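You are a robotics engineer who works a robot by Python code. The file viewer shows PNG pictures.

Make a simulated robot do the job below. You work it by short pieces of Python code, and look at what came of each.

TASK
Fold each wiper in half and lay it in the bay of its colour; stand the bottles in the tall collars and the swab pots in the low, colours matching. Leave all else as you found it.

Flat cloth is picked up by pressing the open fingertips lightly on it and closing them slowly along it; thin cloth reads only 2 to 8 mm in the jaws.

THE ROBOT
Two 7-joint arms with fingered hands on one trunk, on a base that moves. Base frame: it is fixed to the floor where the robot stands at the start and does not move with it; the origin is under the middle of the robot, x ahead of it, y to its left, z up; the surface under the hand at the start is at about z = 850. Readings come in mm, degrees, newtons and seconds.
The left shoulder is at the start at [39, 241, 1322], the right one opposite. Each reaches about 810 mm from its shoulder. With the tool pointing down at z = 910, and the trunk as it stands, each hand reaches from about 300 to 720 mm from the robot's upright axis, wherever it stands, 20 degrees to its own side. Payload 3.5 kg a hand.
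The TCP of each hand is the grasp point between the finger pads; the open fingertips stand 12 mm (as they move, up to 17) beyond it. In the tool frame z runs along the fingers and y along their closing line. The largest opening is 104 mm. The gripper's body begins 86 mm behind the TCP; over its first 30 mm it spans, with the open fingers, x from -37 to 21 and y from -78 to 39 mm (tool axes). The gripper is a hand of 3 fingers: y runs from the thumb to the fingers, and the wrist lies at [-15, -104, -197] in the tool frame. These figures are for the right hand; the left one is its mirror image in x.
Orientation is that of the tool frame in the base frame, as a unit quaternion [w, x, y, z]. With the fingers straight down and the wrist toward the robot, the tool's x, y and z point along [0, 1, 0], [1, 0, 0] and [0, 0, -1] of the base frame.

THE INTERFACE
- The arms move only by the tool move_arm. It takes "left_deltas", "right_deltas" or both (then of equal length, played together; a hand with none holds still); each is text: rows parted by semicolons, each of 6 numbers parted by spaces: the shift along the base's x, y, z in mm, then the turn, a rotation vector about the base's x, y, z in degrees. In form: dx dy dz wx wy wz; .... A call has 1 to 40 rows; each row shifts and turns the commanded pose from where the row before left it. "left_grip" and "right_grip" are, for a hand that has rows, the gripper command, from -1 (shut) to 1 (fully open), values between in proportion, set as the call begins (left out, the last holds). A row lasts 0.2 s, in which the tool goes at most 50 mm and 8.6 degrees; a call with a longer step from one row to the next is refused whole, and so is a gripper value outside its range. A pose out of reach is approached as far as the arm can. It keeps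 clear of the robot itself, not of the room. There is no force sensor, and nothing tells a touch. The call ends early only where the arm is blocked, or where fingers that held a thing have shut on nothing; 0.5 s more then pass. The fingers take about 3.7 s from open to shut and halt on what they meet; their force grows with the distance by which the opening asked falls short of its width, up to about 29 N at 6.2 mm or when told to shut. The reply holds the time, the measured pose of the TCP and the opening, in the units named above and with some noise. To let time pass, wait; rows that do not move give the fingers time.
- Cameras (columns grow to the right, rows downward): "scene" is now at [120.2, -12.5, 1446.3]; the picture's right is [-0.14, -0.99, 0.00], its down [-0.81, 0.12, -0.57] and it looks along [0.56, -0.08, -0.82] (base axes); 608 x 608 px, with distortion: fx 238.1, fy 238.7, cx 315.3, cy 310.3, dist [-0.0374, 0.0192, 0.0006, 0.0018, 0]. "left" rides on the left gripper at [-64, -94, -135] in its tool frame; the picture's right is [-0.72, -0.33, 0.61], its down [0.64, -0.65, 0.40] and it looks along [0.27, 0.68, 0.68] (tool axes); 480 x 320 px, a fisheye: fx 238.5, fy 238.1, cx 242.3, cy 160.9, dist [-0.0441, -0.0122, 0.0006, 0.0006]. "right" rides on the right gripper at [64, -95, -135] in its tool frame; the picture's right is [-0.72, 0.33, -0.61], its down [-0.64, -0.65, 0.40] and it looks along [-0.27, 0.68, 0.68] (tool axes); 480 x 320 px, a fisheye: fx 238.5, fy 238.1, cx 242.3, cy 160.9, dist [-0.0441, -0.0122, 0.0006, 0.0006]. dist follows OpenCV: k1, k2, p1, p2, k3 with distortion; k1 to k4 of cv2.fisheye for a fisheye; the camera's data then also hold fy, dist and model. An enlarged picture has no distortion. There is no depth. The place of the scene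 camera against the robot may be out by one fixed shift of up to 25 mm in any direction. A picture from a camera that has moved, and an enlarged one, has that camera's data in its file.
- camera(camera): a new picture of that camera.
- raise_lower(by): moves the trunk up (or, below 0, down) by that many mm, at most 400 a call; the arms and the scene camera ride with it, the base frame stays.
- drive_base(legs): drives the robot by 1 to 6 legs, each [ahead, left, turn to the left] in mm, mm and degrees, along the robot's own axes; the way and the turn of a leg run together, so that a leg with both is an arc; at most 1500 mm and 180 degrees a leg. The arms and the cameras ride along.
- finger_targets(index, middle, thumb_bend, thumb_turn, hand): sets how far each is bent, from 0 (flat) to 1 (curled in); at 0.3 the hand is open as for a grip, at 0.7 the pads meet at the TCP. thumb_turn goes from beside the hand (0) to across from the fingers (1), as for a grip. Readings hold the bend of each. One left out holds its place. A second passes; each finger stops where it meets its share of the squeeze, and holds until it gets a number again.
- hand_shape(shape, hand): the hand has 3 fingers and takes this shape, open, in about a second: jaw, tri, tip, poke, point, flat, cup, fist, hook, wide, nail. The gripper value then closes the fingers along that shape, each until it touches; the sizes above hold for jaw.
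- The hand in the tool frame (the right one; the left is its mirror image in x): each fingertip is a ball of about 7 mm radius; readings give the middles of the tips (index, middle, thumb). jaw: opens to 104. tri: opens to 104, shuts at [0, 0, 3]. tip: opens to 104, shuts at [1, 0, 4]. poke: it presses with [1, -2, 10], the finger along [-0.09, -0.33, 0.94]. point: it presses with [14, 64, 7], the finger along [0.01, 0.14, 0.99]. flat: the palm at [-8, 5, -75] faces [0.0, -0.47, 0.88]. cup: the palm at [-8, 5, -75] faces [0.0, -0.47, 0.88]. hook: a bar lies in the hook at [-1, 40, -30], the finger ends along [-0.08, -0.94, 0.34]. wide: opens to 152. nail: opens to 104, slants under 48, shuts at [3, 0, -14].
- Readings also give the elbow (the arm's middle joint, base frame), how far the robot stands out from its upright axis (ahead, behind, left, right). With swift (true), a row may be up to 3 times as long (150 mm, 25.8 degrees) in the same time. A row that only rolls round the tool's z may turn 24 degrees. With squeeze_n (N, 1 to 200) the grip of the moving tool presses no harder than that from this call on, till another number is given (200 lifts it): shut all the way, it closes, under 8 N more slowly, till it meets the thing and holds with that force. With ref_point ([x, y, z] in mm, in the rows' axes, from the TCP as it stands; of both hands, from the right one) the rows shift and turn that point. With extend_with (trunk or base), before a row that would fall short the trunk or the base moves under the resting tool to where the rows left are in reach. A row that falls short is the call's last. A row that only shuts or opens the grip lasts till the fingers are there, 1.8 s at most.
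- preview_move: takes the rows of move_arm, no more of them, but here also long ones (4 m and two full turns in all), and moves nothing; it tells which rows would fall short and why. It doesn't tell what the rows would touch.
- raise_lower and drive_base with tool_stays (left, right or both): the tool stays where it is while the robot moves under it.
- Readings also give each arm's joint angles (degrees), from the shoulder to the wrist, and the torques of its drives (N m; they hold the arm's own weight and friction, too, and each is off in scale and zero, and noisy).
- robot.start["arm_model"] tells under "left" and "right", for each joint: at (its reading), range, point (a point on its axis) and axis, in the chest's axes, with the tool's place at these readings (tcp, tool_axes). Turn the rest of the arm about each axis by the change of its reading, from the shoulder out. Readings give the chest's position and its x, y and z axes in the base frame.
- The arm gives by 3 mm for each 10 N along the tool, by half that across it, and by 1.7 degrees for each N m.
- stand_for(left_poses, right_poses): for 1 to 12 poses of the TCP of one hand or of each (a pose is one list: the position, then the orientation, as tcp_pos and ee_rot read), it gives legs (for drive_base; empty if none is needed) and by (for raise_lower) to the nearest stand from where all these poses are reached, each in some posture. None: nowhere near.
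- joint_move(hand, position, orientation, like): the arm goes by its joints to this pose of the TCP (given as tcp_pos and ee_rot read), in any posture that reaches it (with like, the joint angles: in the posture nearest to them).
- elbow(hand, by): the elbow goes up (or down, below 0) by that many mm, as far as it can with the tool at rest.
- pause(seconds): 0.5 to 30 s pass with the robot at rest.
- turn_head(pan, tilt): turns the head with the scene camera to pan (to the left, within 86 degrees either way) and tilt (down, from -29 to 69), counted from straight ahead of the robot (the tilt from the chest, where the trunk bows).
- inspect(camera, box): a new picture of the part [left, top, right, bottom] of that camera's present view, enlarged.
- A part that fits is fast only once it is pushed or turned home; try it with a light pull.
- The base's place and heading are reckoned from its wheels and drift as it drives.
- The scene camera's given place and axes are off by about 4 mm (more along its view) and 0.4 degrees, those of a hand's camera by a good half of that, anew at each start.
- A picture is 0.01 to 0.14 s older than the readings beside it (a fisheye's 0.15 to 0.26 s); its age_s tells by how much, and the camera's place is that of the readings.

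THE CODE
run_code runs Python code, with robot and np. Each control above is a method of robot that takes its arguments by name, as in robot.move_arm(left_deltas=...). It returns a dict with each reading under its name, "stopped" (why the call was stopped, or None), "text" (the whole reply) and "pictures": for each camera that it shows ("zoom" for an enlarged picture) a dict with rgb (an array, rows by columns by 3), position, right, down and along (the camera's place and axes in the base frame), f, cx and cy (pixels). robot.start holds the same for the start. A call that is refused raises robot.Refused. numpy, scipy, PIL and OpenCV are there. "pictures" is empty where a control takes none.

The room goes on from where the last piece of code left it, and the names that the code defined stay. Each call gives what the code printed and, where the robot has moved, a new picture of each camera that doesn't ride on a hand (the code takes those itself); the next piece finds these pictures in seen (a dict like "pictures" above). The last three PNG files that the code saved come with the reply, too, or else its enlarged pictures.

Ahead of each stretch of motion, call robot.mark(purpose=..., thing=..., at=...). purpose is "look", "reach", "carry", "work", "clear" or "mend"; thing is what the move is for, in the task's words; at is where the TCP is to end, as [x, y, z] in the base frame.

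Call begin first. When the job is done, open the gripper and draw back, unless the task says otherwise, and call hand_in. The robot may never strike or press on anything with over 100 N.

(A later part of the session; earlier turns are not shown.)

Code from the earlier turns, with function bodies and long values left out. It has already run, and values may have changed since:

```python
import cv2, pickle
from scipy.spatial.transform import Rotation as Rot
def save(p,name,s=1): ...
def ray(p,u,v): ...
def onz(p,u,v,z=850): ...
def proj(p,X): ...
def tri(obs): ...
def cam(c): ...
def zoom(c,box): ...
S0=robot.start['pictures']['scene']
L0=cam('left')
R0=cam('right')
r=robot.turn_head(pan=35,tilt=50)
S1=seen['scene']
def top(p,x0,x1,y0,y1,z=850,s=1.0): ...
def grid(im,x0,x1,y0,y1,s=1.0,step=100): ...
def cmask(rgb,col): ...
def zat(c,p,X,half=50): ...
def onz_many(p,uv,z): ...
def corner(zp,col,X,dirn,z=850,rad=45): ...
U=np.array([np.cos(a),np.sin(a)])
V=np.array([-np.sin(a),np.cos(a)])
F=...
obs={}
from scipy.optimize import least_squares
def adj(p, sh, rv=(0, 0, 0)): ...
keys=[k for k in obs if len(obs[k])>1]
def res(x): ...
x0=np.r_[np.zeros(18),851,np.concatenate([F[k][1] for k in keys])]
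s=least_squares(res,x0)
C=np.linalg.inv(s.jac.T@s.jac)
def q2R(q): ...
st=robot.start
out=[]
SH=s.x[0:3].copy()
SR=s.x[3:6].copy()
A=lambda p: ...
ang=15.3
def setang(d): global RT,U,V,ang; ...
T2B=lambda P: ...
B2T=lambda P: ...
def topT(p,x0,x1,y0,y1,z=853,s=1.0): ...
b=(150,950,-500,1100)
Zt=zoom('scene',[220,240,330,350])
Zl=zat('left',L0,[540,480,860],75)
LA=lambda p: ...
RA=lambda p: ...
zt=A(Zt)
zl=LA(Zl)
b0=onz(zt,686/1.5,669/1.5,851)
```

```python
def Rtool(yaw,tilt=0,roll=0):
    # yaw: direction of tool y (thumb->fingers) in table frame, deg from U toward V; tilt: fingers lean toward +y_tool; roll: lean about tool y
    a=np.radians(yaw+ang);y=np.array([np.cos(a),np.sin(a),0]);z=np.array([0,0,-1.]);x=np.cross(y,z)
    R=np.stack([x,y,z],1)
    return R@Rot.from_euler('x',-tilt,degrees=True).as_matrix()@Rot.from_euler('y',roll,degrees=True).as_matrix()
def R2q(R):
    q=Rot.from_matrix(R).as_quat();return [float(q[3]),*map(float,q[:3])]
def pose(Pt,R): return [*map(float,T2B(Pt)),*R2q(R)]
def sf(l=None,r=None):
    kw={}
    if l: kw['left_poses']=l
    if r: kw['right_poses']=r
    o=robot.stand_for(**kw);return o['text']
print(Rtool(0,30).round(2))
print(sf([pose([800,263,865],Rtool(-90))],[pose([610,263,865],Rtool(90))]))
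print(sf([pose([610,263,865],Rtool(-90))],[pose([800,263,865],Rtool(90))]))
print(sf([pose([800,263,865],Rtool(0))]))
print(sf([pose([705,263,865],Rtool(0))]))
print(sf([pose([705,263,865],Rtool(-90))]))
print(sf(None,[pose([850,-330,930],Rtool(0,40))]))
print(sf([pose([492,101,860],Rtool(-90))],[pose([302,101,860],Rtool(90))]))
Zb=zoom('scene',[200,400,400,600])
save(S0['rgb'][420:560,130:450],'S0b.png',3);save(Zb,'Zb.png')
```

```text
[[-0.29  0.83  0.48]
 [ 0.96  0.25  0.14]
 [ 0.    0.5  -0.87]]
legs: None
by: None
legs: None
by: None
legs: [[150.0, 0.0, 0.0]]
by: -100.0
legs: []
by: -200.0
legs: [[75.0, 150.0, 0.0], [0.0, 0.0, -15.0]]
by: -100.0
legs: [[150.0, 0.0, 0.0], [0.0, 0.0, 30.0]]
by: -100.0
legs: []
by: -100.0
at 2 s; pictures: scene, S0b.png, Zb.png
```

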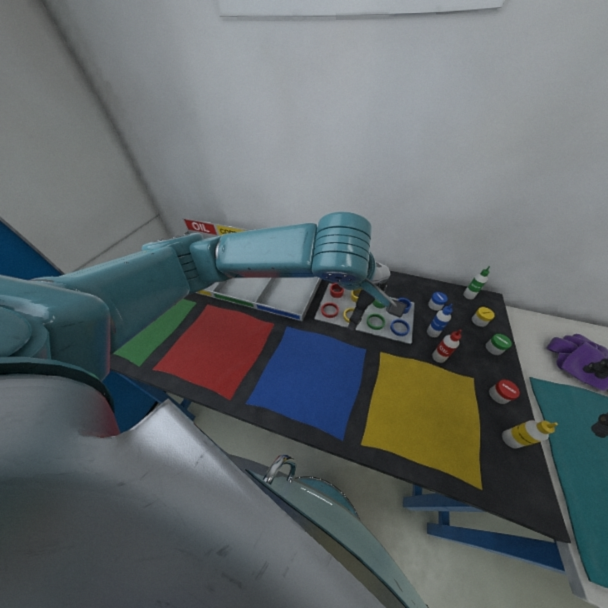

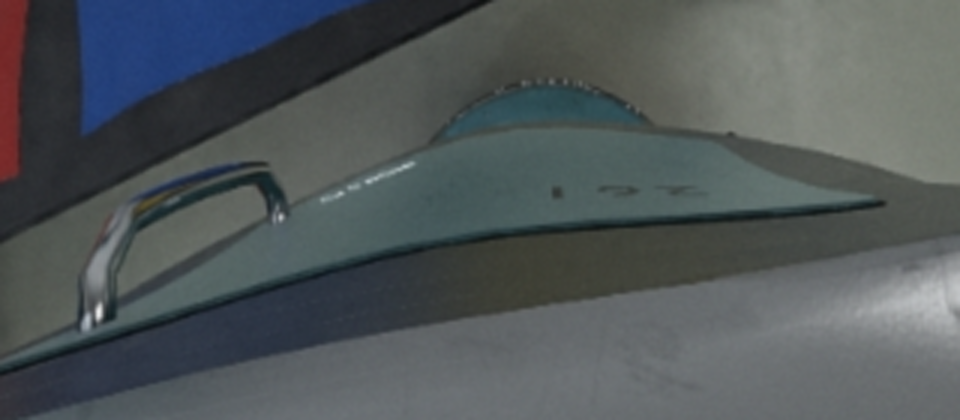

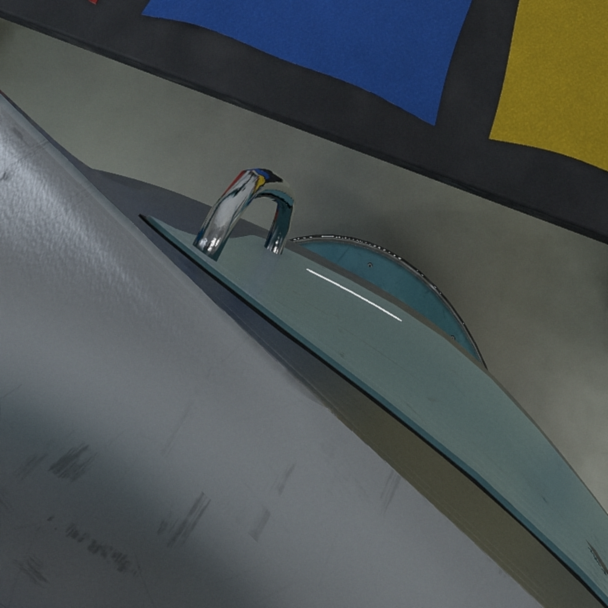

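```python
AM=robot.start['arm_model']
def rod(a,t):
    K=np.array([[0,-a[2],a[1]],[a[2],0,-a[0]],[-a[1],a[0],0]]);return np.eye(3)+np.sin(t)*K+(1-np.cos(t))*K@K
def fk(h,q,full=False):
    m=AM[h];R=np.eye(3);t=np.zeros(3);pts=[];axs=[]
    for i in range(7):
        a=np.array(m['axis'][i]);a=a/np.linalg.norm(a);p=np.array(m['point'][i])
        pts.append(R@p+t);axs.append(R@a)
        Ri=rod(a,np.radians(q[i]-m['at'][i]));t=R@(p-Ri@p)+t;R=R@Ri
    P=R@np.array(m['tcp'])+t;RR=R@np.array(m['tool_axes']).T
    return (P,RR,np.array(pts),np.array(axs)) if full else (P,RR)
def ik(h,P,R,q0,margin=3,it=120):
    rg=np.array(AM[h]['range']);q=np.array(q0,float)
    for k in range(it):
        p,r,pts,axs=fk(h,q,True)
        e=np.r_[P-p,200*Rot.from_matrix(R@r.T).as_rotvec()]
        if np.linalg.norm(e)<.3: break
        J=np.vstack([np.cross(axs,p-pts).T,200*axs.T])
        act=np.ones(7,bool)
        for _ in range(3):
            Ja=J*act;dq=np.degrees(Ja.T@np.linalg.solve(Ja@Ja.T+150*np.eye(6),e))
            dq*=min(1,12/max(1e-9,abs(dq).max()))
            hit=((q<=rg[:,0]+margin+1e-6)&(dq<0))|((q>=rg[:,1]-margin-1e-6)&(dq>0))
            if not hit.any():break
            act&=~hit
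        q=np.clip(q+dq,rg[:,0]+margin,rg[:,1]-margin)
    return q,np.linalg.norm(e)
CH0=np.array(st['chest position'])-[1.5,-.5,0];CR0=np.array(st['chest axes']).T
def chest(stand,dz,CH=None,CR=None):
    CH=CH0 if CH is None else CH;CR=CR0 if CR is None else CR
    u,v,hd=stand;Rz=Rot.from_euler('z',hd+ang,degrees=True).as_matrix()
    return T2B([u,v,0])+Rz@CH+[0,0,dz],Rz@CR
def test(h,Pt,R,stand,dz,q0=None):
    c,CR=chest(stand,dz)
    q,e=ik(h,CR.T@(T2B(Pt)-c),CR.T@R,AM[h]['at'] if q0 is None else q0)
    el=B2T(CR@fk(h,q,True)[2][3]+c)
    return q.round(),round(e,1),el.round()
for h in('left','right'):
    print(h,fk(h,[0]*7,True)[2].round(),fk(h,[0]*7)[0].round())
for hd in(-17,-25):
  for su in(70,100):
    for dz in(-150,-220):
      for yo,ro in((0,0),(0,15),(15,10),(15,20)):
        a=test('left',[775,208,875],Rtool(-90+yo,0,ro),(su,220,hd),dz)
        b=test('right',[635,208,875],Rtool(90-yo,0,-ro),(su,220,hd),dz)
        print(hd,su,dz,yo,ro,a[0],a[1],'|',b[0],b[1])
print(B2T(Rtool(-90,0,15)[:,2]),B2T(Rtool(90,0,-15)[:,2]))
Zc=zoom('scene',[0,200,240,440]);Zd=zoom('scene',[380,440,600,608])
```

```text
left [[  20.  174.    0.]
 [  20.  240.    0.]
 [  20.  240.  -90.]
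 [  49.  240. -302.]
 [  20.  241. -391.]
 [  20.  240. -580.]
 [  20.  240. -635.]] [ -15.  225. -800.]
right [[  20. -174.    0.]
 [  20. -240.    0.]
 [  20. -240.  -90.]
 [  49. -240. -302.]
 [  20. -241. -391.]
 [  20. -241. -580.]
 [  20. -241. -635.]] [ -15. -225. -800.]
-17 70 -150 0 0 [ 78.  14. -60.  21.  96. -68. -76.] 37.6 | [ 82. -20. -90.  17. 120. -64. -80.] 35.7
-17 70 -150 0 15 [ 80.   9. -60.  11.  96. -61. -89.] 1.9 | [ 81. -20. -90.  19. 117. -57. -86.] 2.7
-17 70 -150 15 10 [ 77.  14. -61.  26.  87. -57. -61.] 0.1 | [ 73. -20. -53.  27.  69. -61. -62.] 0.2
-17 70 -150 15 20 [ 73.  24. -69.  50.  78. -48. -46.] 0.1 | [ 62. -14. -49.  50.  50. -62. -54.] 0.1
-17 70 -220 0 0 [ 85.  13. -58.  19.  93. -75. -73.] 32.6 | [ 90. -20. -90.  17. 123. -69. -76.] 30.5
-17 70 -220 0 15 [ 83.  16. -59.  27.  91. -67. -75.] 0.2 | [ 79. -20. -47.  28.  71. -72. -76.] 0.3
-17 70 -220 15 10 [ 81.  18. -59.  35.  83. -64. -52.] 0.1 | [ 74. -20. -40.  36.  57. -73. -56.] 0.3
-17 70 -220 15 20 [ 78.  26. -65.  55.  75. -56. -41.] 0.3 | [ 67. -14. -46.  55.  50. -70. -50.] 0.0
-17 100 -150 0 0 [ 82.   6. -59.   5.  96. -72. -84.] 17.6 | [ 82. -20. -90.  18. 119. -67. -79.] 16.1
-17 100 -150 0 15 [ 73.  24. -65.  46.  91. -58. -67.] 0.0 | [ 63. -14. -46.  46.  62. -71. -71.] 0.1
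-17 100 -150 15 10 [ 72.  24. -65.  50.  82. -56. -45.] 0.1 | [ 61. -15. -45.  50.  53. -70. -52.] 0.1
-17 100 -150 15 20 [ 72.  30. -71.  64.  72. -47. -34.] 0.0 | [ 57. -10. -51.  64.  47. -66. -47.] 0.1
-17 100 -220 0 0 [ 89.   7. -57.   5.  93. -79. -79.] 11.7 | [ 90. -20. -90.  19. 123. -73. -74.] 11.1
-17 100 -220 0 15 [ 78.  26. -62.  51.  89. -65. -61.] 0.1 | [ 69. -14. -43.  51.  62. -79. -65.] 0.0
-17 100 -220 15 10 [ 77.  26. -61.  55.  80. -64. -40.] 0.1 | [ 67. -15. -42.  55.  53. -78. -47.] 0.3
-17 100 -220 15 20 [ 76.  31. -66.  68.  72. -57. -32.] 0.0 | [ 62. -10. -48.  68.  48. -74. -43.] 0.0
-25 70 -150 0 0 [ 82.  16. -57.   5.  96. -74. -85.] 15.4 | [ 79. -20. -84.  29. 109. -58. -75.] 62.2
-25 70 -150 0 15 [ 71.  34. -62.  48.  93. -58. -68.] 0.1 | [ 80. -20. -90.  31. 112. -50. -81.] 30.3
-25 70 -150 15 10 [ 70.  35. -62.  52.  84. -56. -46.] 0.1 | [ 80. -20. -90.  33. 105. -47. -60.] 26.4
-25 70 -150 15 20 [ 69.  40. -68.  66.  74. -47. -35.] 0.0 | [ 79. -20. -90.  37.  95. -42. -58.] 8.7
-25 70 -220 0 0 [ 89.  16. -55.   5.  92. -80. -81.] 9.6 | [ 87. -20. -84.  29. 114. -63. -72.] 57.1
-25 70 -220 0 15 [ 76.  36. -59.  53.  90. -66. -62.] 0.1 | [ 88. -20. -90.  33. 116. -55. -77.] 24.9
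-25 70 -220 15 10 [ 75.  36. -58.  57.  82. -64. -41.] 0.2 | [ 89. -20. -90.  35. 110. -52. -57.] 21.2
-25 70 -220 15 20 [ 74.  41. -63.  70.  73. -57. -33.] 0.0 | [ 88. -20. -90.  38. 101. -48. -54.] 3.4
-25 100 -150 0 0 [ 74.  27. -58.  32.  96. -73. -70.] 0.1 | [ 79. -20. -85.  30. 110. -61. -74.] 42.6
-25 100 -150 0 15 [ 68.  40. -64.  63.  90. -55. -58.] 0.0 | [ 80. -20. -90.  33. 111. -53. -79.] 10.4
-25 100 -150 15 10 [ 68.  41. -63.  66.  81. -54. -36.] 0.0 | [ 80. -20. -90.  35. 103. -50. -58.] 6.7
-25 100 -150 15 20 [ 68.  45. -69.  77.  69. -47. -26.] 0.0 | [ 62. -20. -55.  49.  53. -61. -55.] 0.1
-25 100 -220 0 0 [ 79.  30. -56.  39.  94. -79. -62.] 0.0 | [ 88. -20. -86.  31. 117. -66. -70.] 37.6
-25 100 -220 0 15 [ 73.  42. -60.  67.  88. -64. -53.] 0.2 | [ 89. -20. -90.  34. 116. -58. -75.] 5.4
-25 100 -220 15 10 [ 73.  42. -59.  70.  80. -63. -32.] 0.0 | [ 89. -20. -90.  37. 109. -55. -54.] 2.0
-25 100 -220 15 20 [ 72.  45. -64.  81.  70. -57. -25.] 0.0 | [ 67. -20. -52.  54.  53. -69. -50.] 0.0
[ 2.58819045e-01 -1.30937975e-17 -9.65925826e-01] [ 2.58819045e-01 -3.96577404e-17 -9.65925826e-01]
at 2 s; pictures: 047_zoom.png, 048_zoom.png
```

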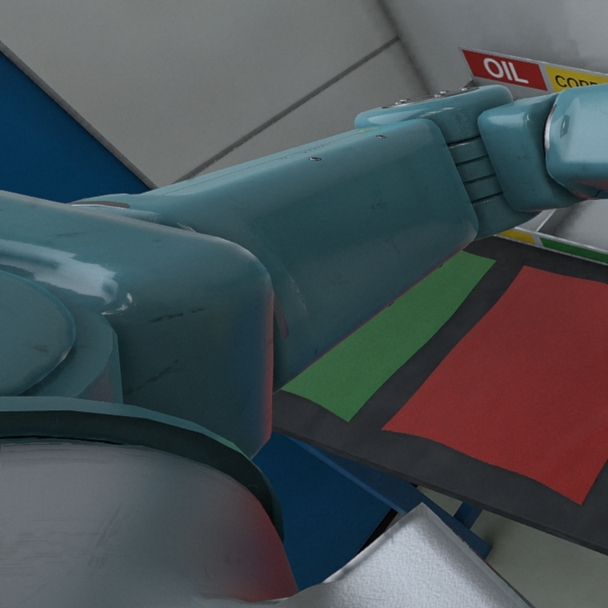

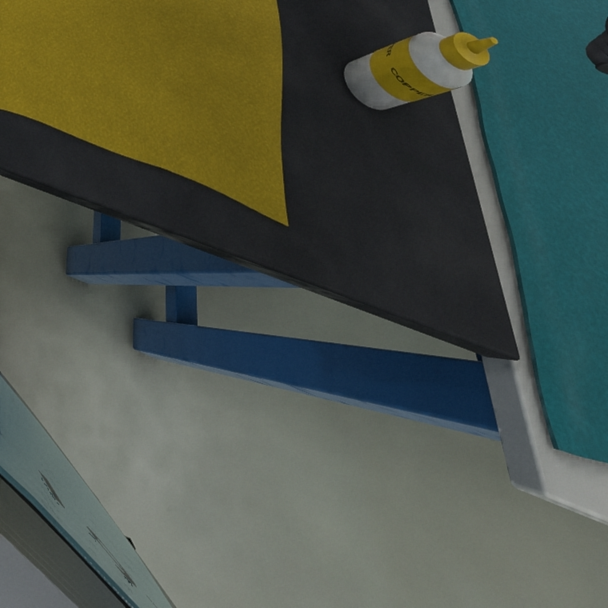

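```python
zc=A(Zc);zd=A(Zd)
for n,p,u,v in(('rleg',zd,68,275),('rleg2',zd,68,243),('nleg',zd,134,348),('nleg2',zd,135,319),('lleg',zc,487,558),('lleg2',zc,492,545),('blue',zc,392,513),('blue2',zc,360,543)):
    print(n,B2T(onz(p,u,v,0)).round())
print('table corner',B2T(onz(zd,519,358,851)),B2T(onz(zd,0,172,851)),B2T(onz(zc,608,556,851)),B2T(onz(zc,275,428,851)))
for uv in((0,43),(153,187)):
    o,d=ray(zc,*uv);o=B2T(o);d=B2T(d);print([(o+d*(v-o[1])/d[1]).round() for v in(1100,1300,1500)])
Ze=zoom('scene',[90,330,210,450]);Zf=zoom('scene',[0,100,240,340])
```

```text
rleg [ 271. -392.    0.]
rleg2 [ 315. -389.    0.]
nleg [ 212. -500.    0.]
nleg2 [ 249. -501.    0.]
lleg [287. 791.   0.]
lleg2 [315. 798.   0.]
blue [ 303. 1071.    0.]
blue2 [ 224. 1092.    0.]
table corner [ 241.49887119 -444.31900082  851.        ] [ 237.92216126 -106.51560064  851.        ] [236.29930563 219.74226902 851.        ] [240.10689005 629.35468085 851.        ]
[array([ 479., 1100., 1092.]), array([ 541., 1300., 1028.]), array([ 603., 1500.,  963.])]
[array([ 477., 1100.,  872.]), array([ 538., 1300.,  767.]), array([ 600., 1500.,  662.])]
at 2 s; pictures: 049_zoom.png, 050_zoom.png
```

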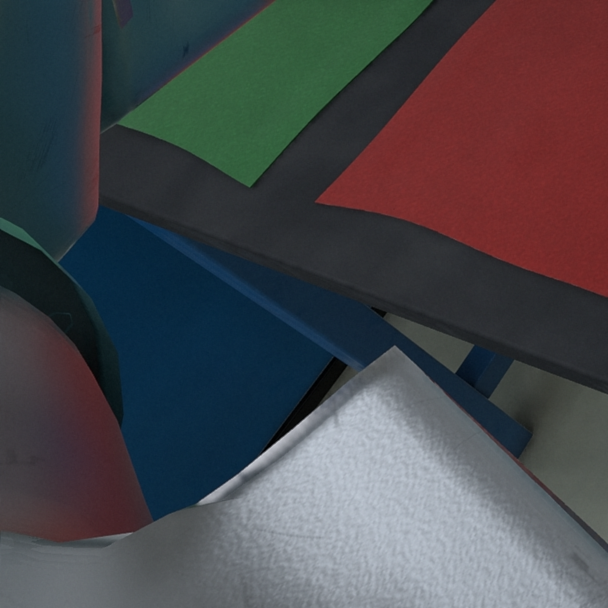

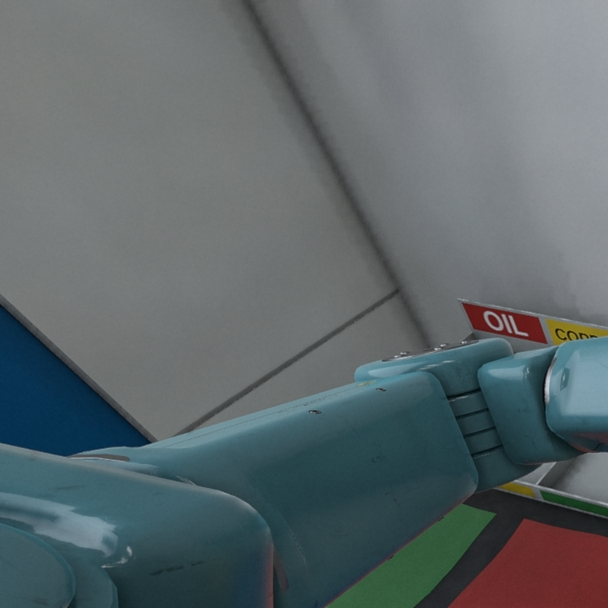

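```python
s0=A(S0)
print([B2T(onz(s0,u,v,840)).round().tolist() for u,v in((118,543),(200,508),(240,486),(275,467),(320,461),(372,466),(440,480),(585,478))])
print('handle',tri([(s0,130+280/3,420+215/3),(A(Zb),277,248)]),tri([(s0,130+95/3,420+320/3),(A(Zb),205,252)]))
print('base rim',[onz(s0,130+u/3,420+v/3,z).round().tolist() for u,v in((430,140),(550,78),(655,125)) for z in(250,)])
def wd(h,Pt,R,stand,dz):
    c,CR=chest(stand,dz);sg=1 if h=='left' else -1
    sh=c+CR@[20,sg*240.5,0];w=T2B(Pt)+R@[sg*15,0,0]+R@np.array([0,-104,-197]);return np.linalg.norm(w-sh)
for hd in(-14,-17,-20):
  for sv in(220,270,320):
    o=[]
    for (vv,zz) in((223,875),(325,965)):
      for h,uu,R in(('left',790,Rtool(-90,0,20)),('right',620,Rtool(90,0,-20))):
        q,e,el=test(h,[uu,vv,zz],R,(70,sv,hd),-150);o.append((round(wd(h,[uu,vv,zz],R,(70,sv,hd),-150)),e,int(q[1])))
    print(hd,sv,[(a,float(b),c) for a,b,c in o])
for dz in(-100,-150,-200):
  for sv in(270,):
    print(dz,test('left',[482,101,862],Rtool(-90),(70,sv,-17),dz),test('right',[312,101,862],Rtool(90),(70,sv,-17),dz))
    print(dz,test('left',[482,101,1020],Rtool(-90,0,10),(70,sv,-17),dz),test('right',[312,101,1020],Rtool(90,0,-10),(70,sv,-17),dz))
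```

```text
[[186.0, 310.0, 840.0], [171.0, 167.0, 840.0], [172.0, 86.0, 840.0], [172.0, 9.0, 840.0], [142.0, -82.0, 840.0], [87.0, -178.0, 840.0], [6.0, -292.0, 840.0], [-114.0, -564.0, 840.0]]
handle (array([ 136.07635472,   80.32106992, 1107.93675304]), [0.8513528803383901, 0.8513528803383731]) (array([ 124.07546596,   80.70994963, 1230.18071517]), [1.1554795389773287, 1.1554795389773067])
base rim [[187.0, 148.0, 250.0], [239.0, -30.0, 250.0], [159.0, -169.0, 250.0]]
-14 220 [(594, 9.6, 5), (548, 0.0, -11), (573, 0.0, 26), (573, 5.2, -20)]
-14 270 [(606, 20.0, -1), (537, 0.0, -5), (576, 0.1, 20), (553, 0.0, -19)]
-14 320 [(621, 34.6, 0), (531, 0.1, 1), (584, 0.6, 7), (538, 0.1, -12)]
-17 220 [(582, 0.2, 14), (559, 0.2, -16), (561, 0.1, 34), (584, 17.6, -20)]
-17 270 [(593, 9.3, 3), (549, 0.1, -9), (564, 0.0, 28), (565, 0.2, -20)]
-17 320 [(609, 22.0, 5), (543, 0.2, -3), (571, 0.1, 20), (550, 0.0, -16)]
-20 220 [(570, 0.1, 25), (571, 0.3, -20), (549, 0.2, 41), (594, 32.7, -20)]
-20 270 [(581, 0.2, 13), (561, 0.0, -14), (552, 0.1, 35), (576, 7.5, -20)]
-20 320 [(596, 11.9, 2), (555, 0.1, -8), (559, 0.1, 28), (561, 0.1, -20)]
-100 (array([ 63.,  18., -80.,  88.,  66., -52.,  -8.]), np.float64(0.0), array([ 443.,  479., 1080.])) (array([ 19.,  28., -34., 121.,  67., -93., -52.]), np.float64(0.1), array([  91., -122.,  966.]))
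-100 (array([ 75.,  19., -70., 104.,  63., -71.,   4.]), np.float64(0.0), array([ 468.,  475., 1140.])) (array([  36.,   25.,  -25.,  139.,   80., -107.,  -31.]), np.float64(0.0), array([ 167., -131., 1002.]))
-150 (array([ 66.,  19., -76.,  92.,  68., -59.,  -5.]), np.float64(0.1), array([ 451.,  481., 1045.])) (array([  23.,   27.,  -31.,  126.,   71., -100.,  -45.]), np.float64(0.0), array([ 114., -122.,  922.]))
-150 (array([ 79.,  17., -65., 103.,  68., -77.,   4.]), np.float64(0.0), array([ 472.,  465., 1113.])) (array([  45.,   21.,  -22.,  138.,   88., -112.,  -22.]), np.float64(0.1), array([ 210., -124.,  978.]))
-200 (array([ 69.,  19., -71.,  95.,  70., -65.,  -3.]), np.float64(0.0), array([ 458.,  479., 1012.])) (array([  29.,   24.,  -29.,  130.,   77., -106.,  -37.]), np.float64(0.0), array([ 144., -120.,  883.]))
-200 (array([ 84.,  15., -61., 101.,  72., -82.,   4.]), np.float64(0.0), array([ 475.,  454., 1088.])) (array([  57.,   20.,  -22.,  135.,   96., -112.,  -14.]), np.float64(0.0), array([ 244., -133.,  974.]))
at 2 s; pictures: none, as the robot has not moved
```

```python
from scipy.spatial.transform import Slerp
from scipy.interpolate import PchipInterpolator
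ST=r
CMD={h:(np.array(ST[h+'_tcp_pos']),q2R(ST[h+'_ee_rot'])) for h in('left','right')}
def sync(o=None):
    global ST
    if o is not None: ST=o
    for h in('left','right'): CMD[h]=(np.array(ST[h+'_tcp_pos']),q2R(ST[h+'_ee_rot']))
def mkrows(keys,step=40,rstep=7.5,ease=True,n=None):
    # keys: {hand:[(P_base,R),...]} equal length
    K={h:[CMD[h]]+[(np.array(p,float),R) for p,R in keys[h]] for h in keys}
    m=len(next(iter(K.values())));d=[]
    for i in range(1,m):
        d.append(max(1e-3,*[max(np.linalg.norm(K[h][i][0]-K[h][i-1][0])/step,np.degrees(Rot.from_matrix(K[h][i][1]@K[h][i-1][1].T).magnitude())/rstep) for h in K]))
    t=np.r_[0,np.cumsum(d)];N=n or int(np.ceil(t[-1]+(1 if ease else 0)))
    while True:
        w=np.ones(N)
        if ease and N>2: w[0]=w[-1]=.5
        ss=np.clip(np.r_[0,np.cumsum(w)]/w.sum()*t[-1],0,t[-1]);out={};ok=True
        for h in K:
            P=PchipInterpolator(t,np.array([k[0] for k in K[h]]))(ss)
            Rs=Slerp(t,Rot.from_matrix([k[1] for k in K[h]]))(ss)
            dP=np.diff(P,axis=0);dR=np.degrees((Rs[1:]*Rs[:-1].inv()).as_rotvec())
            if np.linalg.norm(dP,axis=1).max()>49.5 or np.linalg.norm(dR,axis=1).max()>8.5: ok=False
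            out[h]=np.hstack([dP,dR])
        if ok: return out,{h:K[h][-1] for h in K}
        N+=1
txt=lambda a:'; '.join(' '.join('%.3f'%x for x in r) for r in a)
def show(o=None):
    o=o or ST
    print('t',o['time_s'],'stopped',o['stopped'],'base',o['robot x, y, heading'],'chest',o['chest position'],'out',o['stands out'])
    for h in('left','right'):
        print(' ',h,'T',B2T(o[h+'_tcp_pos']).round(1),'err',B2T(np.array(o[h+'_tcp_pos'])-CMD[h][0]).round(1),'rerr %.1f'%np.degrees(Rot.from_matrix(q2R(o[h+'_ee_rot'])@CMD[h][1].T).magnitude()),'open',o[h+'_opening'],'bend',o[h+'_bend'],'q',o[h+'_joint angles'],'elb',B2T(o[h+'_elbow']).round())
        print('     tips',o[h+'_fingertips'],'tq',o[h+'_joint torques'])
def go(left=None,right=None,lg=None,rg=None,preview=False,quiet=False,step=40,rstep=7.5,ease=True,n=None,**kw):
    global ST
    keys={}
    if left: keys['left']=[(T2B(p),R) for p,R in left]
    if right: keys['right']=[(T2B(p),R) for p,R in right]
    rows,end=mkrows(keys,step,rstep,ease,n)
    a={h+'_deltas':txt(rows[h]) for h in rows}
    if preview:
        o=robot.preview_move(**a);print(len(next(iter(rows.values()))),'rows:',o['text']);return o
    if lg is not None:a['left_grip']=float(lg)
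    if rg is not None:a['right_grip']=float(rg)
    o=robot.move_arm(**a,**kw);ST=o;CMD.update(end)
    if not quiet or o['stopped']: show(o)
    if o['stopped']: sync(o)
    return o
G=lambda w: w/52-1
def rel(Pt,stand):
    # table point as it would lie against the robot at 'stand', brought to the robot's present stand
    x,y,hd=ST['robot x, y, heading'];d=np.array(Pt,float)-[stand[0],stand[1],0]
    return B2T(Rot.from_euler('z',hd-stand[2],degrees=True).apply(d)+[x,y,0]),hd-ang-stand[2]
stand=(60,250,-20)
pl,dy=rel([482,101,1100],stand);pr,_=rel([312,101,1100],stand);print(pl,pr,dy)
o=go(left=[(pl,Rtool(-90+dy))],right=[(pr,Rtool(90+dy))],preview=True)
```

```text
[ 430.84064274 -126.49923371 1100.        ] [ 261.09749617 -135.84076429 1100.        ] 3.1499999999999986
16 rows: every row is in reach
left fingertips at the last pose, as now bent (base frame): [[463.0, -53.0, 1097.0], [480.0, -48.0, 1096.0], [429.0, 59.0, 1098.0]]
right fingertips at the last pose, as now bent (base frame): [[264.0, -2.0, 1098.0], [279.0, 5.0, 1097.0], [309.0, -110.0, 1099.0]]
at 2 s; pictures: scene
```

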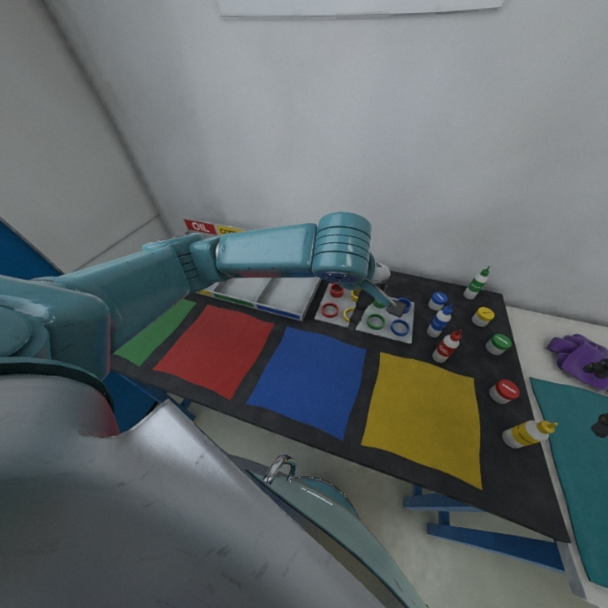

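```python
KEEP={}
for n,Pt in dict(rack=[670,0,860],bl=[620,-225,900],far=[780,-290,900],near=[450,-380,900]).items():
    for c,p in(('scene',S1),('left',L0),('right',R0)):
        z=zat(c,p,T2B(Pt),60 if c=='scene' else 65)
        if z is not None: KEEP[n,c]=z
robot.mark(purpose='reach',thing='blue wiper',at=list(map(float,T2B([482,101,862]))))
o=go(left=[(pl,Rtool(-90+dy))],right=[(pr,Rtool(90+dy))],lg=G(52),rg=G(52))
o=robot.raise_lower(by=-140);sync(o);show(o);print(o['chest axes'],o['trunk travel left (down, up)'])
L=cam('left');R=cam('right');save(L,'L.png',2);save(R,'R.png',2)
```

```text
t 5.2 stopped None base [1.5, -0.5, -0.0] chest [19.3, -0.2, 1323.2] out [490.0, 240.0, 410.0, 420.0]
  left T [ 431.3 -127.4 1099.4] err [ 0.5 -0.9 -0.6] rerr 0.4 open 50.7 bend [0.5, 0.51, 0.51, 1.0] q [69.0, 24.8, -63.8, 101.3, 71.8, -71.8, -2.0] elb [ 391.  241. 1218.]
     tips [[-5.9, 32.9, 4.1], [11.3, 31.3, 3.1], [-0.4, -33.4, 2.9]] tq [11.9, 0.99, 6.69, 2.68, -0.09, 0.57, 0.01]
  right T [ 261.4 -136.1 1100.8] err [ 0.3 -0.3  0.8] rerr 0.3 open 50.7 bend [0.5, 0.51, 0.5, 1.0] q [46.1, 25.3, -41.5, 126.2, 84.2, -98.0, -28.4] elb [ 133. -408. 1132.]
     tips [[6.6, 33.1, 3.3], [-10.6, 33.1, 2.2], [0.4, -33.7, 2.9]] tq [8.93, -0.13, 4.92, 2.26, 0.31, 0.44, 0.05]
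t 7.4 stopped None base [1.4, -0.5, -0.0] chest [51.9, -0.0, 1183.6] out [490.0, 240.0, 410.0, 460.0]
  left T [ 430.5 -126.7  960.5] err [0. 0. 0.] rerr 0.0 open 50.7 bend [0.5, 0.51, 0.51, 1.0] q [66.3, 23.5, -55.7, 109.9, 65.4, -80.0, 1.4] elb [ 407.  231. 1042.]
     tips [[-5.9, 32.9, 4.1], [11.3, 31.3, 3.1], [-0.4, -33.4, 2.9]] tq [11.5, 1.15, 5.75, 2.56, -0.17, 0.5, -0.03]
  right T [ 260.1 -135.9  961.5] err [0. 0. 0.] rerr 0.0 open 50.7 bend [0.5, 0.51, 0.5, 1.0] q [56.6, 32.1, -50.0, 133.2, 87.4, -88.7, -22.1] elb [ 161. -448. 1016.]
     tips [[6.6, 33.1, 3.3], [-10.6, 33.1, 2.2], [0.4, -33.7, 2.9]] tq [8.92, 1.06, 4.95, 1.15, 0.22, 0.67, -0.05]
[[0.9894, 0.0, -0.1455], [0.0, 1.0, 0.0], [0.1455, 0.0, 0.9894]] [-278.0, 476.0]
at 7 s; pictures: scene, L.png, R.png
```

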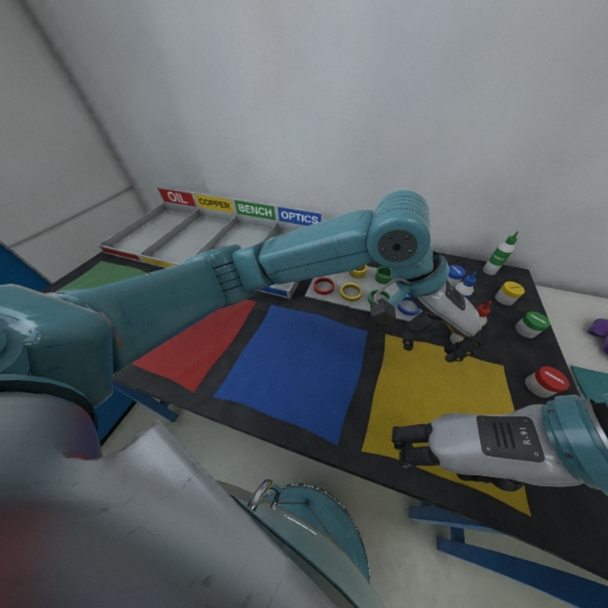

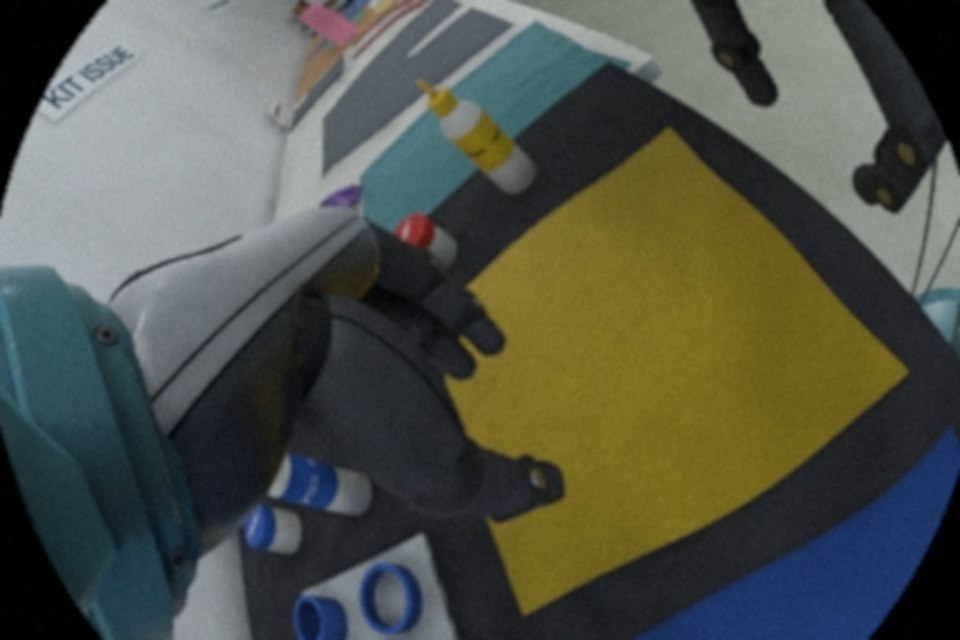

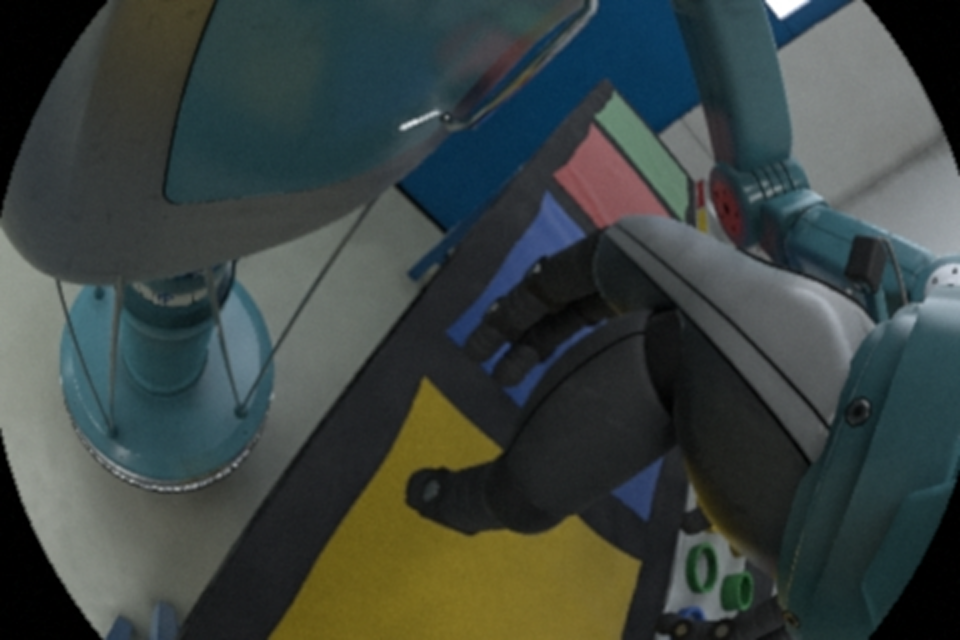

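```python
S2=seen['scene'];print(S2['position'])
for u,v in((20,250),(100,283),(200,265),(280,238),(340,213),(380,198),(440,140),(460,128),(597,8)):
    o,d=ray(RA(R),u/2,v/2);print((u,v),[(o+d*(y-o[1])/d[1]).round().tolist() for y in(-100,-50,0,50,100)])
for u,v in((220,482),(250,493),(290,506),(330,535),(368,578)):
    o,d=ray(A(S2),u,v);print((u,v),[(o+d*(z-o[2])/d[2]).round().tolist() for z in(1000,900,800)])
print('rod', tri([(RA(R),243/2,413/2),(LA(L),915/2,296/2)]))
# second set of views of the same corners
for k in F:
    if k[0]=='r':continue
    col,X,d=F[k];zp,u,v=obs[k]['scene'];X3=onz(A(zp),u,v,853)
    for c,p in(('scene',S2),('left',L),('right',R)):
        zp=zat(c,p,X3,50 if c=='scene' else 35)
        if zp is None: continue
        uv=corner(zp,col,X3,d,z=853,rad=40)
        if uv is None: continue
        ad={'scene':A,'left':LA,'right':RA}[c]
        e=(onz(ad(zp),*uv,853)-X3)
        print(k,c,uv.round(1),B2T(e).round(1))
        if np.linalg.norm(e)<12: obs[k][c+'2']=(zp,uv[0],uv[1])
save(R,'R.png',1)
```

```text
[ 154.2   53.8 1313.2]
(20, 250) [[969.0, -100.0, 2064.0], [1511.0, -50.0, 2805.0], [2052.0, -0.0, 3545.0], [2594.0, 50.0, 4285.0], [3135.0, 100.0, 5026.0]]
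(100, 283) [[-18.0, -100.0, 580.0], [-232.0, -50.0, 185.0], [-446.0, 0.0, -209.0], [-660.0, 50.0, -604.0], [-873.0, 100.0, -999.0]]
(200, 265) [[181.0, -100.0, 927.0], [119.0, -50.0, 797.0], [58.0, 0.0, 668.0], [-4.0, 50.0, 538.0], [-65.0, 100.0, 409.0]]
(280, 238) [[213.0, -100.0, 992.0], [176.0, -50.0, 911.0], [139.0, 0.0, 831.0], [102.0, 50.0, 751.0], [65.0, 100.0, 671.0]]
(340, 213) [[225.0, -100.0, 1019.0], [197.0, -50.0, 959.0], [169.0, 0.0, 900.0], [141.0, 50.0, 841.0], [113.0, 100.0, 782.0]]
(380, 198) [[230.0, -100.0, 1032.0], [207.0, -50.0, 982.0], [183.0, 0.0, 933.0], [160.0, 50.0, 884.0], [136.0, 100.0, 834.0]]
(440, 140) [[232.0, -100.0, 1052.0], [210.0, -50.0, 1018.0], [188.0, 0.0, 984.0], [166.0, 50.0, 949.0], [143.0, 100.0, 915.0]]
(460, 128) [[234.0, -100.0, 1056.0], [212.0, -50.0, 1026.0], [191.0, 0.0, 996.0], [170.0, 50.0, 965.0], [148.0, 100.0, 935.0]]
(597, 8) [[235.0, -100.0, 1088.0], [215.0, -50.0, 1081.0], [195.0, 0.0, 1074.0], [175.0, 50.0, 1068.0], [154.0, 100.0, 1061.0]]
(220, 482) [[133.0, 137.0, 1000.0], [120.0, 168.0, 900.0], [107.0, 199.0, 800.0]]
(250, 493) [[145.0, 104.0, 1000.0], [136.0, 125.0, 900.0], [126.0, 145.0, 800.0]]
(290, 506) [[161.0, 64.0, 1000.0], [157.0, 71.0, 900.0], [152.0, 78.0, 800.0]]
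(330, 535) [[166.0, 20.0, 1000.0], [163.0, 13.0, 900.0], [161.0, 5.0, 800.0]]
(368, 578) [[162.0, -21.0, 1000.0], [159.0, -42.0, 900.0], [155.0, -63.0, 800.0]]
rod (array([212.23598752, -55.98596077, 743.37931105]), [8.187267633401204, 8.187267633401197])
yFL scene [257.8 316.2] [-0.2 -0.1  0. ]
yFL left [240.  325.5] [-4.  -0.9  0. ]
yFL right [182.8 180.2] [-5.5  0.8  0. ]
yFR scene [276.2 320.5] [0.2 0.3 0. ]
yNL scene [240.2 339.2] [-0.5 -0.2  0. ]
yNL left [263.8 216.2] [-4.2 -0.6  0. ]
yNL right [237.5 213. ] [-5.3  1.6  0. ]
yNR scene [268.2 365.8] [-0.4  0.   0. ]
yNR left [195.5 275. ] [-4.3 -0.2  0. ]
bFL scene [251.5 315.2] [-0.7 -0.2  0. ]
bFR scene [261.2 316. ] [-0.5 -0.2  0. ]
bFR right [188.2 189.8] [-7.  1.  0.]
bNR scene [239.2 338.8] [-0.4 -0.2  0. ]
bNR left [393.5  70. ] [-4.6 -0.9  0. ]
bNR right [235.2 222.8] [-5.6  1.5  0. ]
bNL scene [226.2 323.5] [-0.4  0.1  0. ]
bNL right [211.2 291.2] [  2.8 -31.7   0. ]
at 7 s; pictures: R.png
```

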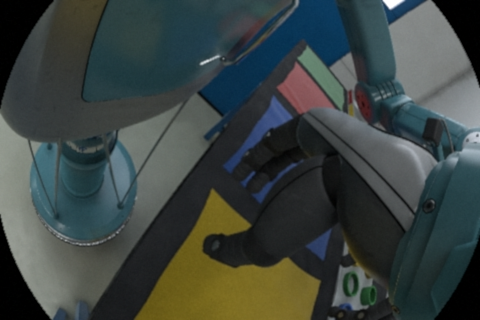

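```python
del obs['bNL']['right2']
def camM(p): return np.stack([p['right'],p['down'],p['along']],1)
def mk(x):
    def ad(c,p,hd=0):
        if c.startswith('scene'):
            return adj(p,Rot.from_euler('z',hd,degrees=True).apply(x[0:3])+camM(p)@x[19:22],x[3:6])
        i=6 if c.startswith('left') else 12
        return adj(p,camM(p)@x[i:i+3],x[i+3:i+6])
    return ad
keys=[k for k in obs if len(obs[k])>1]
def res(x):
    ad=mk(x);z=x[18]
    r=[*(x[0:3]/14),*(x[3:6]/.3),*(x[6:9]/1.7),*(x[9:12]/.17),*(x[12:15]/1.7),*(x[15:18]/.17),(z-852)/10,*(x[19:22]/[2,2,3.5])]
    for i,k in enumerate(keys):
        for c,(zp,u,v) in obs[k].items():
            P=onz(ad(c,zp),u,v,z);r+=list((P[:2]-x[22+2*i:24+2*i])/0.7)
    return np.array(r)
x0=np.r_[np.zeros(18),851,0,0,0,np.concatenate([F[k][1] for k in keys])]
s2=least_squares(res,x0);np.set_printoptions(suppress=True,linewidth=160)
print(s2.x[:22].round(2),s2.cost);C=np.linalg.inv(s2.jac.T@s2.jac);print(np.sqrt(np.diag(C))[:22].round(2));print(abs(s2.fun[22:]).max())
CAL=s2.x[:22].copy()
def AD(c,p): return mk(CAL)(c,p,ST['robot x, y, heading'][2])
for k in obs:
    zp,u,v=obs[k]['scene'];print(k,B2T(onz(AD('scene',zp),u,v,CAL[18])).round(1))
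CH0=np.array(ST['chest position'])-[1.4,-.5,0];CR0=np.array(ST['chest axes']).T
for stand in((50,250,-20),(50,270,-19)):
    o=[]
    for (vv,zz) in((223,875),(325,965)):
      for h,uu,R_ in(('left',790,Rtool(-90,0,20)),('right',620,Rtool(90,0,-20))):
        q,e,el=test(h,[uu,vv,zz],R_,stand,0);o.append((round(wd(h,[uu,vv,zz],R_,stand,0)),e,int(q[1])))
    print(stand,[(a,float(b),c) for a,b,c in o])
```

```text
Traceback (most recent call last):
  File "code15", line 2, in <module>
    del obs['bNL']['right2']
        ~~~~~~~~~~^^^^^^^^^^
KeyError: 'right2'
at 7 s; pictures: none, as the robot has not moved
```

```python
def camM(p): return np.stack([p['right'],p['down'],p['along']],1)
def mk(x):
    def ad(c,p,hd=0):
        if c.startswith('scene'):
            return adj(p,Rot.from_euler('z',hd,degrees=True).apply(x[0:3])+camM(p)@x[19:22],x[3:6])
        i=6 if c.startswith('left') else 12
        return adj(p,camM(p)@x[i:i+3],x[i+3:i+6])
    return ad
keys=[k for k in obs if len(obs[k])>1]
def res(x):
    ad=mk(x);z=x[18]
    r=[*(x[0:3]/14),*(x[3:6]/.3),*(x[6:9]/1.7),*(x[9:12]/.17),*(x[12:15]/1.7),*(x[15:18]/.17),(z-852)/10,*(x[19:22]/[2,2,3.5])]
    for i,k in enumerate(keys):
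        for c,(zp,u,v) in obs[k].items():
            P=onz(ad(c,zp),u,v,z);r+=list((P[:2]-x[22+2*i:24+2*i])/0.7)
    return np.array(r)
x0=np.r_[np.zeros(18),851,0,0,0,np.concatenate([F[k][1] for k in keys])]
s2=least_squares(res,x0);np.set_printoptions(suppress=True,linewidth=160)
print(s2.x[:22].round(2),s2.cost);C=np.linalg.inv(s2.jac.T@s2.jac);print(np.sqrt(np.diag(C))[:22].round(2));print(abs(s2.fun[22:]).max())
CAL=s2.x[:22].copy()
def AD(c,p): return mk(CAL)(c,p,ST['robot x, y, heading'][2])
for k in obs:
    zp,u,v=obs[k]['scene'];print(k,B2T(onz(AD('scene',zp),u,v,CAL[18])).round(1))
CH0=np.array(ST['chest position'])-[1.4,-.5,0];CR0=np.array(ST['chest axes']).T
for stand in((50,250,-20),(50,270,-19)):
    o=[]
    for (vv,zz) in((223,875),(325,965)):
      for h,uu,R_ in(('left',790,Rtool(-90,0,20)),('right',620,Rtool(90,0,-20))):
        q,e,el=test(h,[uu,vv,zz],R_,stand,0);o.append((round(wd(h,[uu,vv,zz],R_,stand,0)),e,int(q[1])))
    print(stand,[(a,float(b),c) for a,b,c in o])
```

```text
[ 14.43  -9.83  -5.89   0.07   0.17   0.15  -0.09   2.36  -2.3    0.01   0.24   0.23   0.35   1.74  -0.06  -0.15   0.18   0.14 849.85   0.33  -0.02   0.53] 13.403377072161845
[2.7  2.57 3.26 0.11 0.11 0.1  1.01 0.92 1.01 0.12 0.13 0.1  1.01 0.92 0.99 0.13 0.11 0.08 1.3  1.98 1.98 3.4 ]
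0.9471726219092197
yFL [523.  -66.9 849.9]
yFR [ 517.5 -315.6  849.9]
yNL [271.2 -58.3 849.9]
yNR [ 265.7 -307.5  849.9]
bFL [525.  224.1 849.9]
bFR [518.8 -24.4 849.9]
bNR [267.3 -17.  849.9]
bNL [273.3 232.7 849.9]
rFR [520.7 266.5 849.9]
rFL [526.8 515.2 849.9]
rNR [269.  273.9 849.9]
rNL [274.7 523.1 849.9]
(50, 250, -20) [(565, 0.2, 24), (558, 0.2, -16), (539, 0.1, 41), (577, 15.0, -20)]
(50, 270, -19) [(573, 0.1, 18), (550, 0.1, -12), (544, 0.1, 36), (566, 1.7, -20)]
at 7 s; pictures: none, as the robot has not moved
```

```python
OFF=np.zeros(3)
def drive(u,v,hd,**kw):
    x,y,h=ST['robot x, y, heading'];tgt=T2B([u,v,0]);dh=hd+ang-h
    d=Rot.from_euler('z',-(h+dh/2),degrees=True).apply(tgt-[x,y,0])
    o=robot.drive_base(legs=[[float(d[0]),float(d[1]),float(dh)]],**kw);sync(o);show(o)
    x,y,h=o['robot x, y, heading'];print('stand',B2T([x,y,0]).round(1),round(h-ang,2));return o
o=drive(50,265,-20)
L=cam('left');R=cam('right');save(L,'L.png',2);save(R,'R.png',2)
```

```text
t 9.7 stopped None base [-27.9, 270.4, -3.5] chest [23.5, 268.7, 1183.5] out [490.0, 240.0, 410.0, 450.0]
  left T [473.8 116.  959.4] err [0. 0. 0.] rerr 0.0 open 50.7 bend [0.5, 0.51, 0.51, 1.0] q [66.3, 23.5, -55.7, 109.8, 65.4, -79.9, 1.4] elb [ 472.  474. 1042.]
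     tips [[-5.9, 32.9, 4.1], [11.3, 31.3, 3.1], [-0.4, -33.4, 2.9]] tq [11.95, 0.07, 5.95, 2.63, -0.12, 0.45, -0.05]
  right T [303.4 117.5 960.9] err [0. 0. 0.] rerr 0.0 open 50.7 bend [0.5, 0.51, 0.5, 1.0] q [56.8, 31.9, -50.2, 133.2, 87.0, -88.9, -21.9] elb [ 186. -188. 1016.]
     tips [[6.6, 33.1, 3.3], [-10.6, 33.1, 2.2], [0.4, -33.7, 2.9]] tq [8.63, 1.12, 5.28, 1.74, 0.29, 0.54, 0.03]
stand [ 51.7 266.9   0. ] -20.35
at 10 s; pictures: scene, L.png, R.png
```

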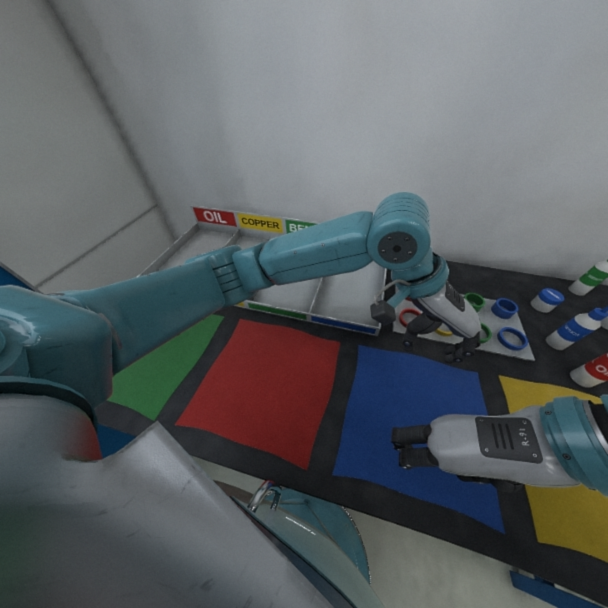

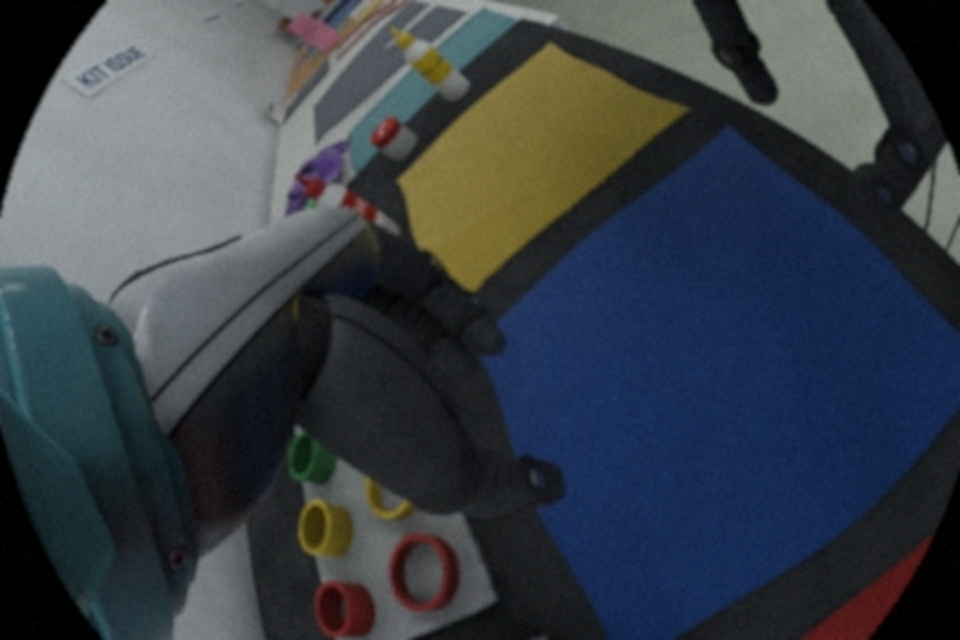

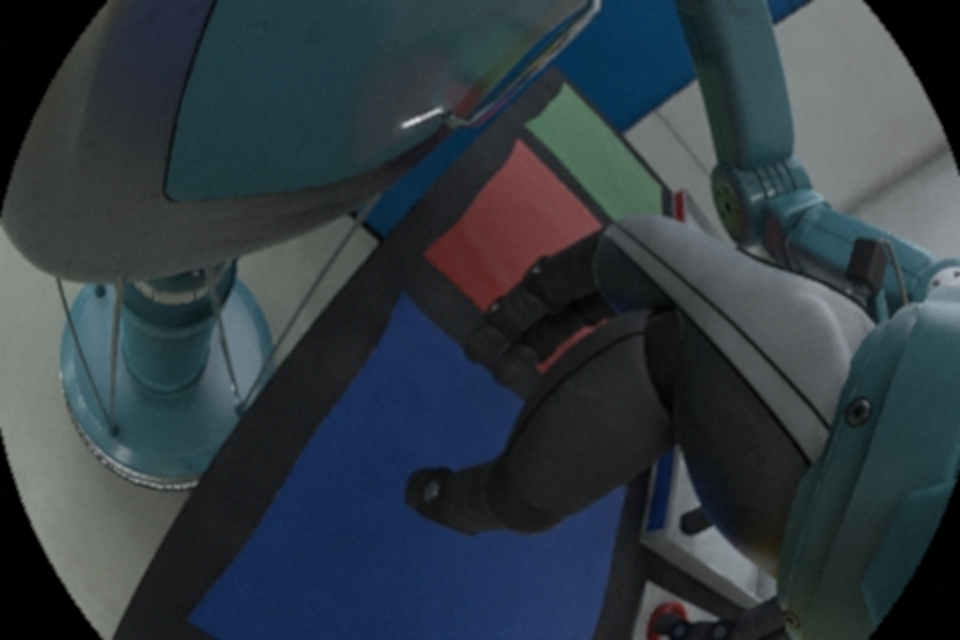

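```python
ZC=851
def boxfor(p,pts,pad=6):
    uv=proj(p,T2B(pts));lo=uv.min(0)-pad;hi=uv.max(0)+pad;H,W=p['rgb'].shape[:2]
    c=(lo+hi)/2;hw=min((hi-lo).max(),min(H,W))/2
    c=np.clip(c,hw,[W-hw,H-hw]);return [c[0]-hw,c[1]-hw,c[0]+hw,c[1]+hw]
def topzoom(c,b,z=ZC,s=2,p=None):
    p=p or cam(c);pa=AD(c,p)
    zp=zoom(c,boxfor(pa,[[u,v,z] for u in b[:2] for v in b[2:]]))
    return topT(AD(c,zp),*b,z=z,s=s),zp
def wiper(col,vc,cams=('scene',),name='w.png'):
    b=(240,600,vc-160,vc+160);ims=[]
    for c in cams:
        if c=='scene': im,zp=topzoom(c,b)
        else: im=topT(AD(c,cam(c)),*b,z=ZC,s=2)
        m=cmask(im,col) if c=='scene' or col!='b' else ((im[...,2].astype(int)-im[...,0])>35).astype(np.uint8)
        m=cv2.morphologyEx(m,cv2.MORPH_OPEN,np.ones((3,3),np.uint8));m[:int((600-545)*2)]=0
        rr,cc=np.nonzero(m);uu=b[1]-rr/2;vv=b[3]-cc/2;k=abs(vv-vc)<140;uu=uu[k];vv=vv[k]
        cs=[(uu[i],vv[i]) for i in(np.argmax(uu+vv),np.argmax(uu-vv),np.argmax(-uu-vv),np.argmax(-uu+vv))]
        print(c,'FL FR NR NL',np.array(cs).tolist())
        print('   ',[(u0,float(vv[abs(uu-u0)<1].min()),float(vv[abs(uu-u0)<1].max())) for u0 in(285,310,350,395,440,480,510) if (abs(uu-u0)<1).any()])
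        ims.append(grid(im,*b,s=2,step=50))
    save(np.hstack(ims),name)
wiper('b',103,('scene','left','right'))
b=(530,900,150,550);im,zp=topzoom('scene',b,z=884);save(grid(im,*b,s=2,step=50),'tray.png')
```

```text
scene FL FR NR NL [[523.5, 226.5], [518.5, -21.0], [268.0, -12.5], [274.0, 234.5]]
    [(285, -12.5, 233.5), (310, -13.5, 231.5), (350, 91.0, 230.5), (395, 78.0, 229.0), (440, -24.0, 225.0), (480, -22.0, 223.5), (510, -21.0, 225.5)]
left FL FR NR NL [[527.0, 207.5], [520.5, -5.0], [272.0, -13.0], [279.0, 208.0]]
    [(285, -13.0, 213.0), (310, -13.5, 233.0), (350, -18.0, 232.0), (395, -24.5, 230.5), (440, -25.5, 226.0), (480, -23.5, 224.5), (510, 0.5, 217.5)]
right FL FR NR NL [[524.0, 224.5], [528.5, 86.0], [268.5, -13.5], [275.5, 236.0]]
    [(285, -14.0, 235.0), (310, 2.5, 232.5), (350, 24.5, 231.5), (395, 44.5, 121.0), (440, 60.5, 142.0), (480, 72.5, 183.0), (510, 80.5, 215.5)]
at 10 s; pictures: w.png, tray.png
```

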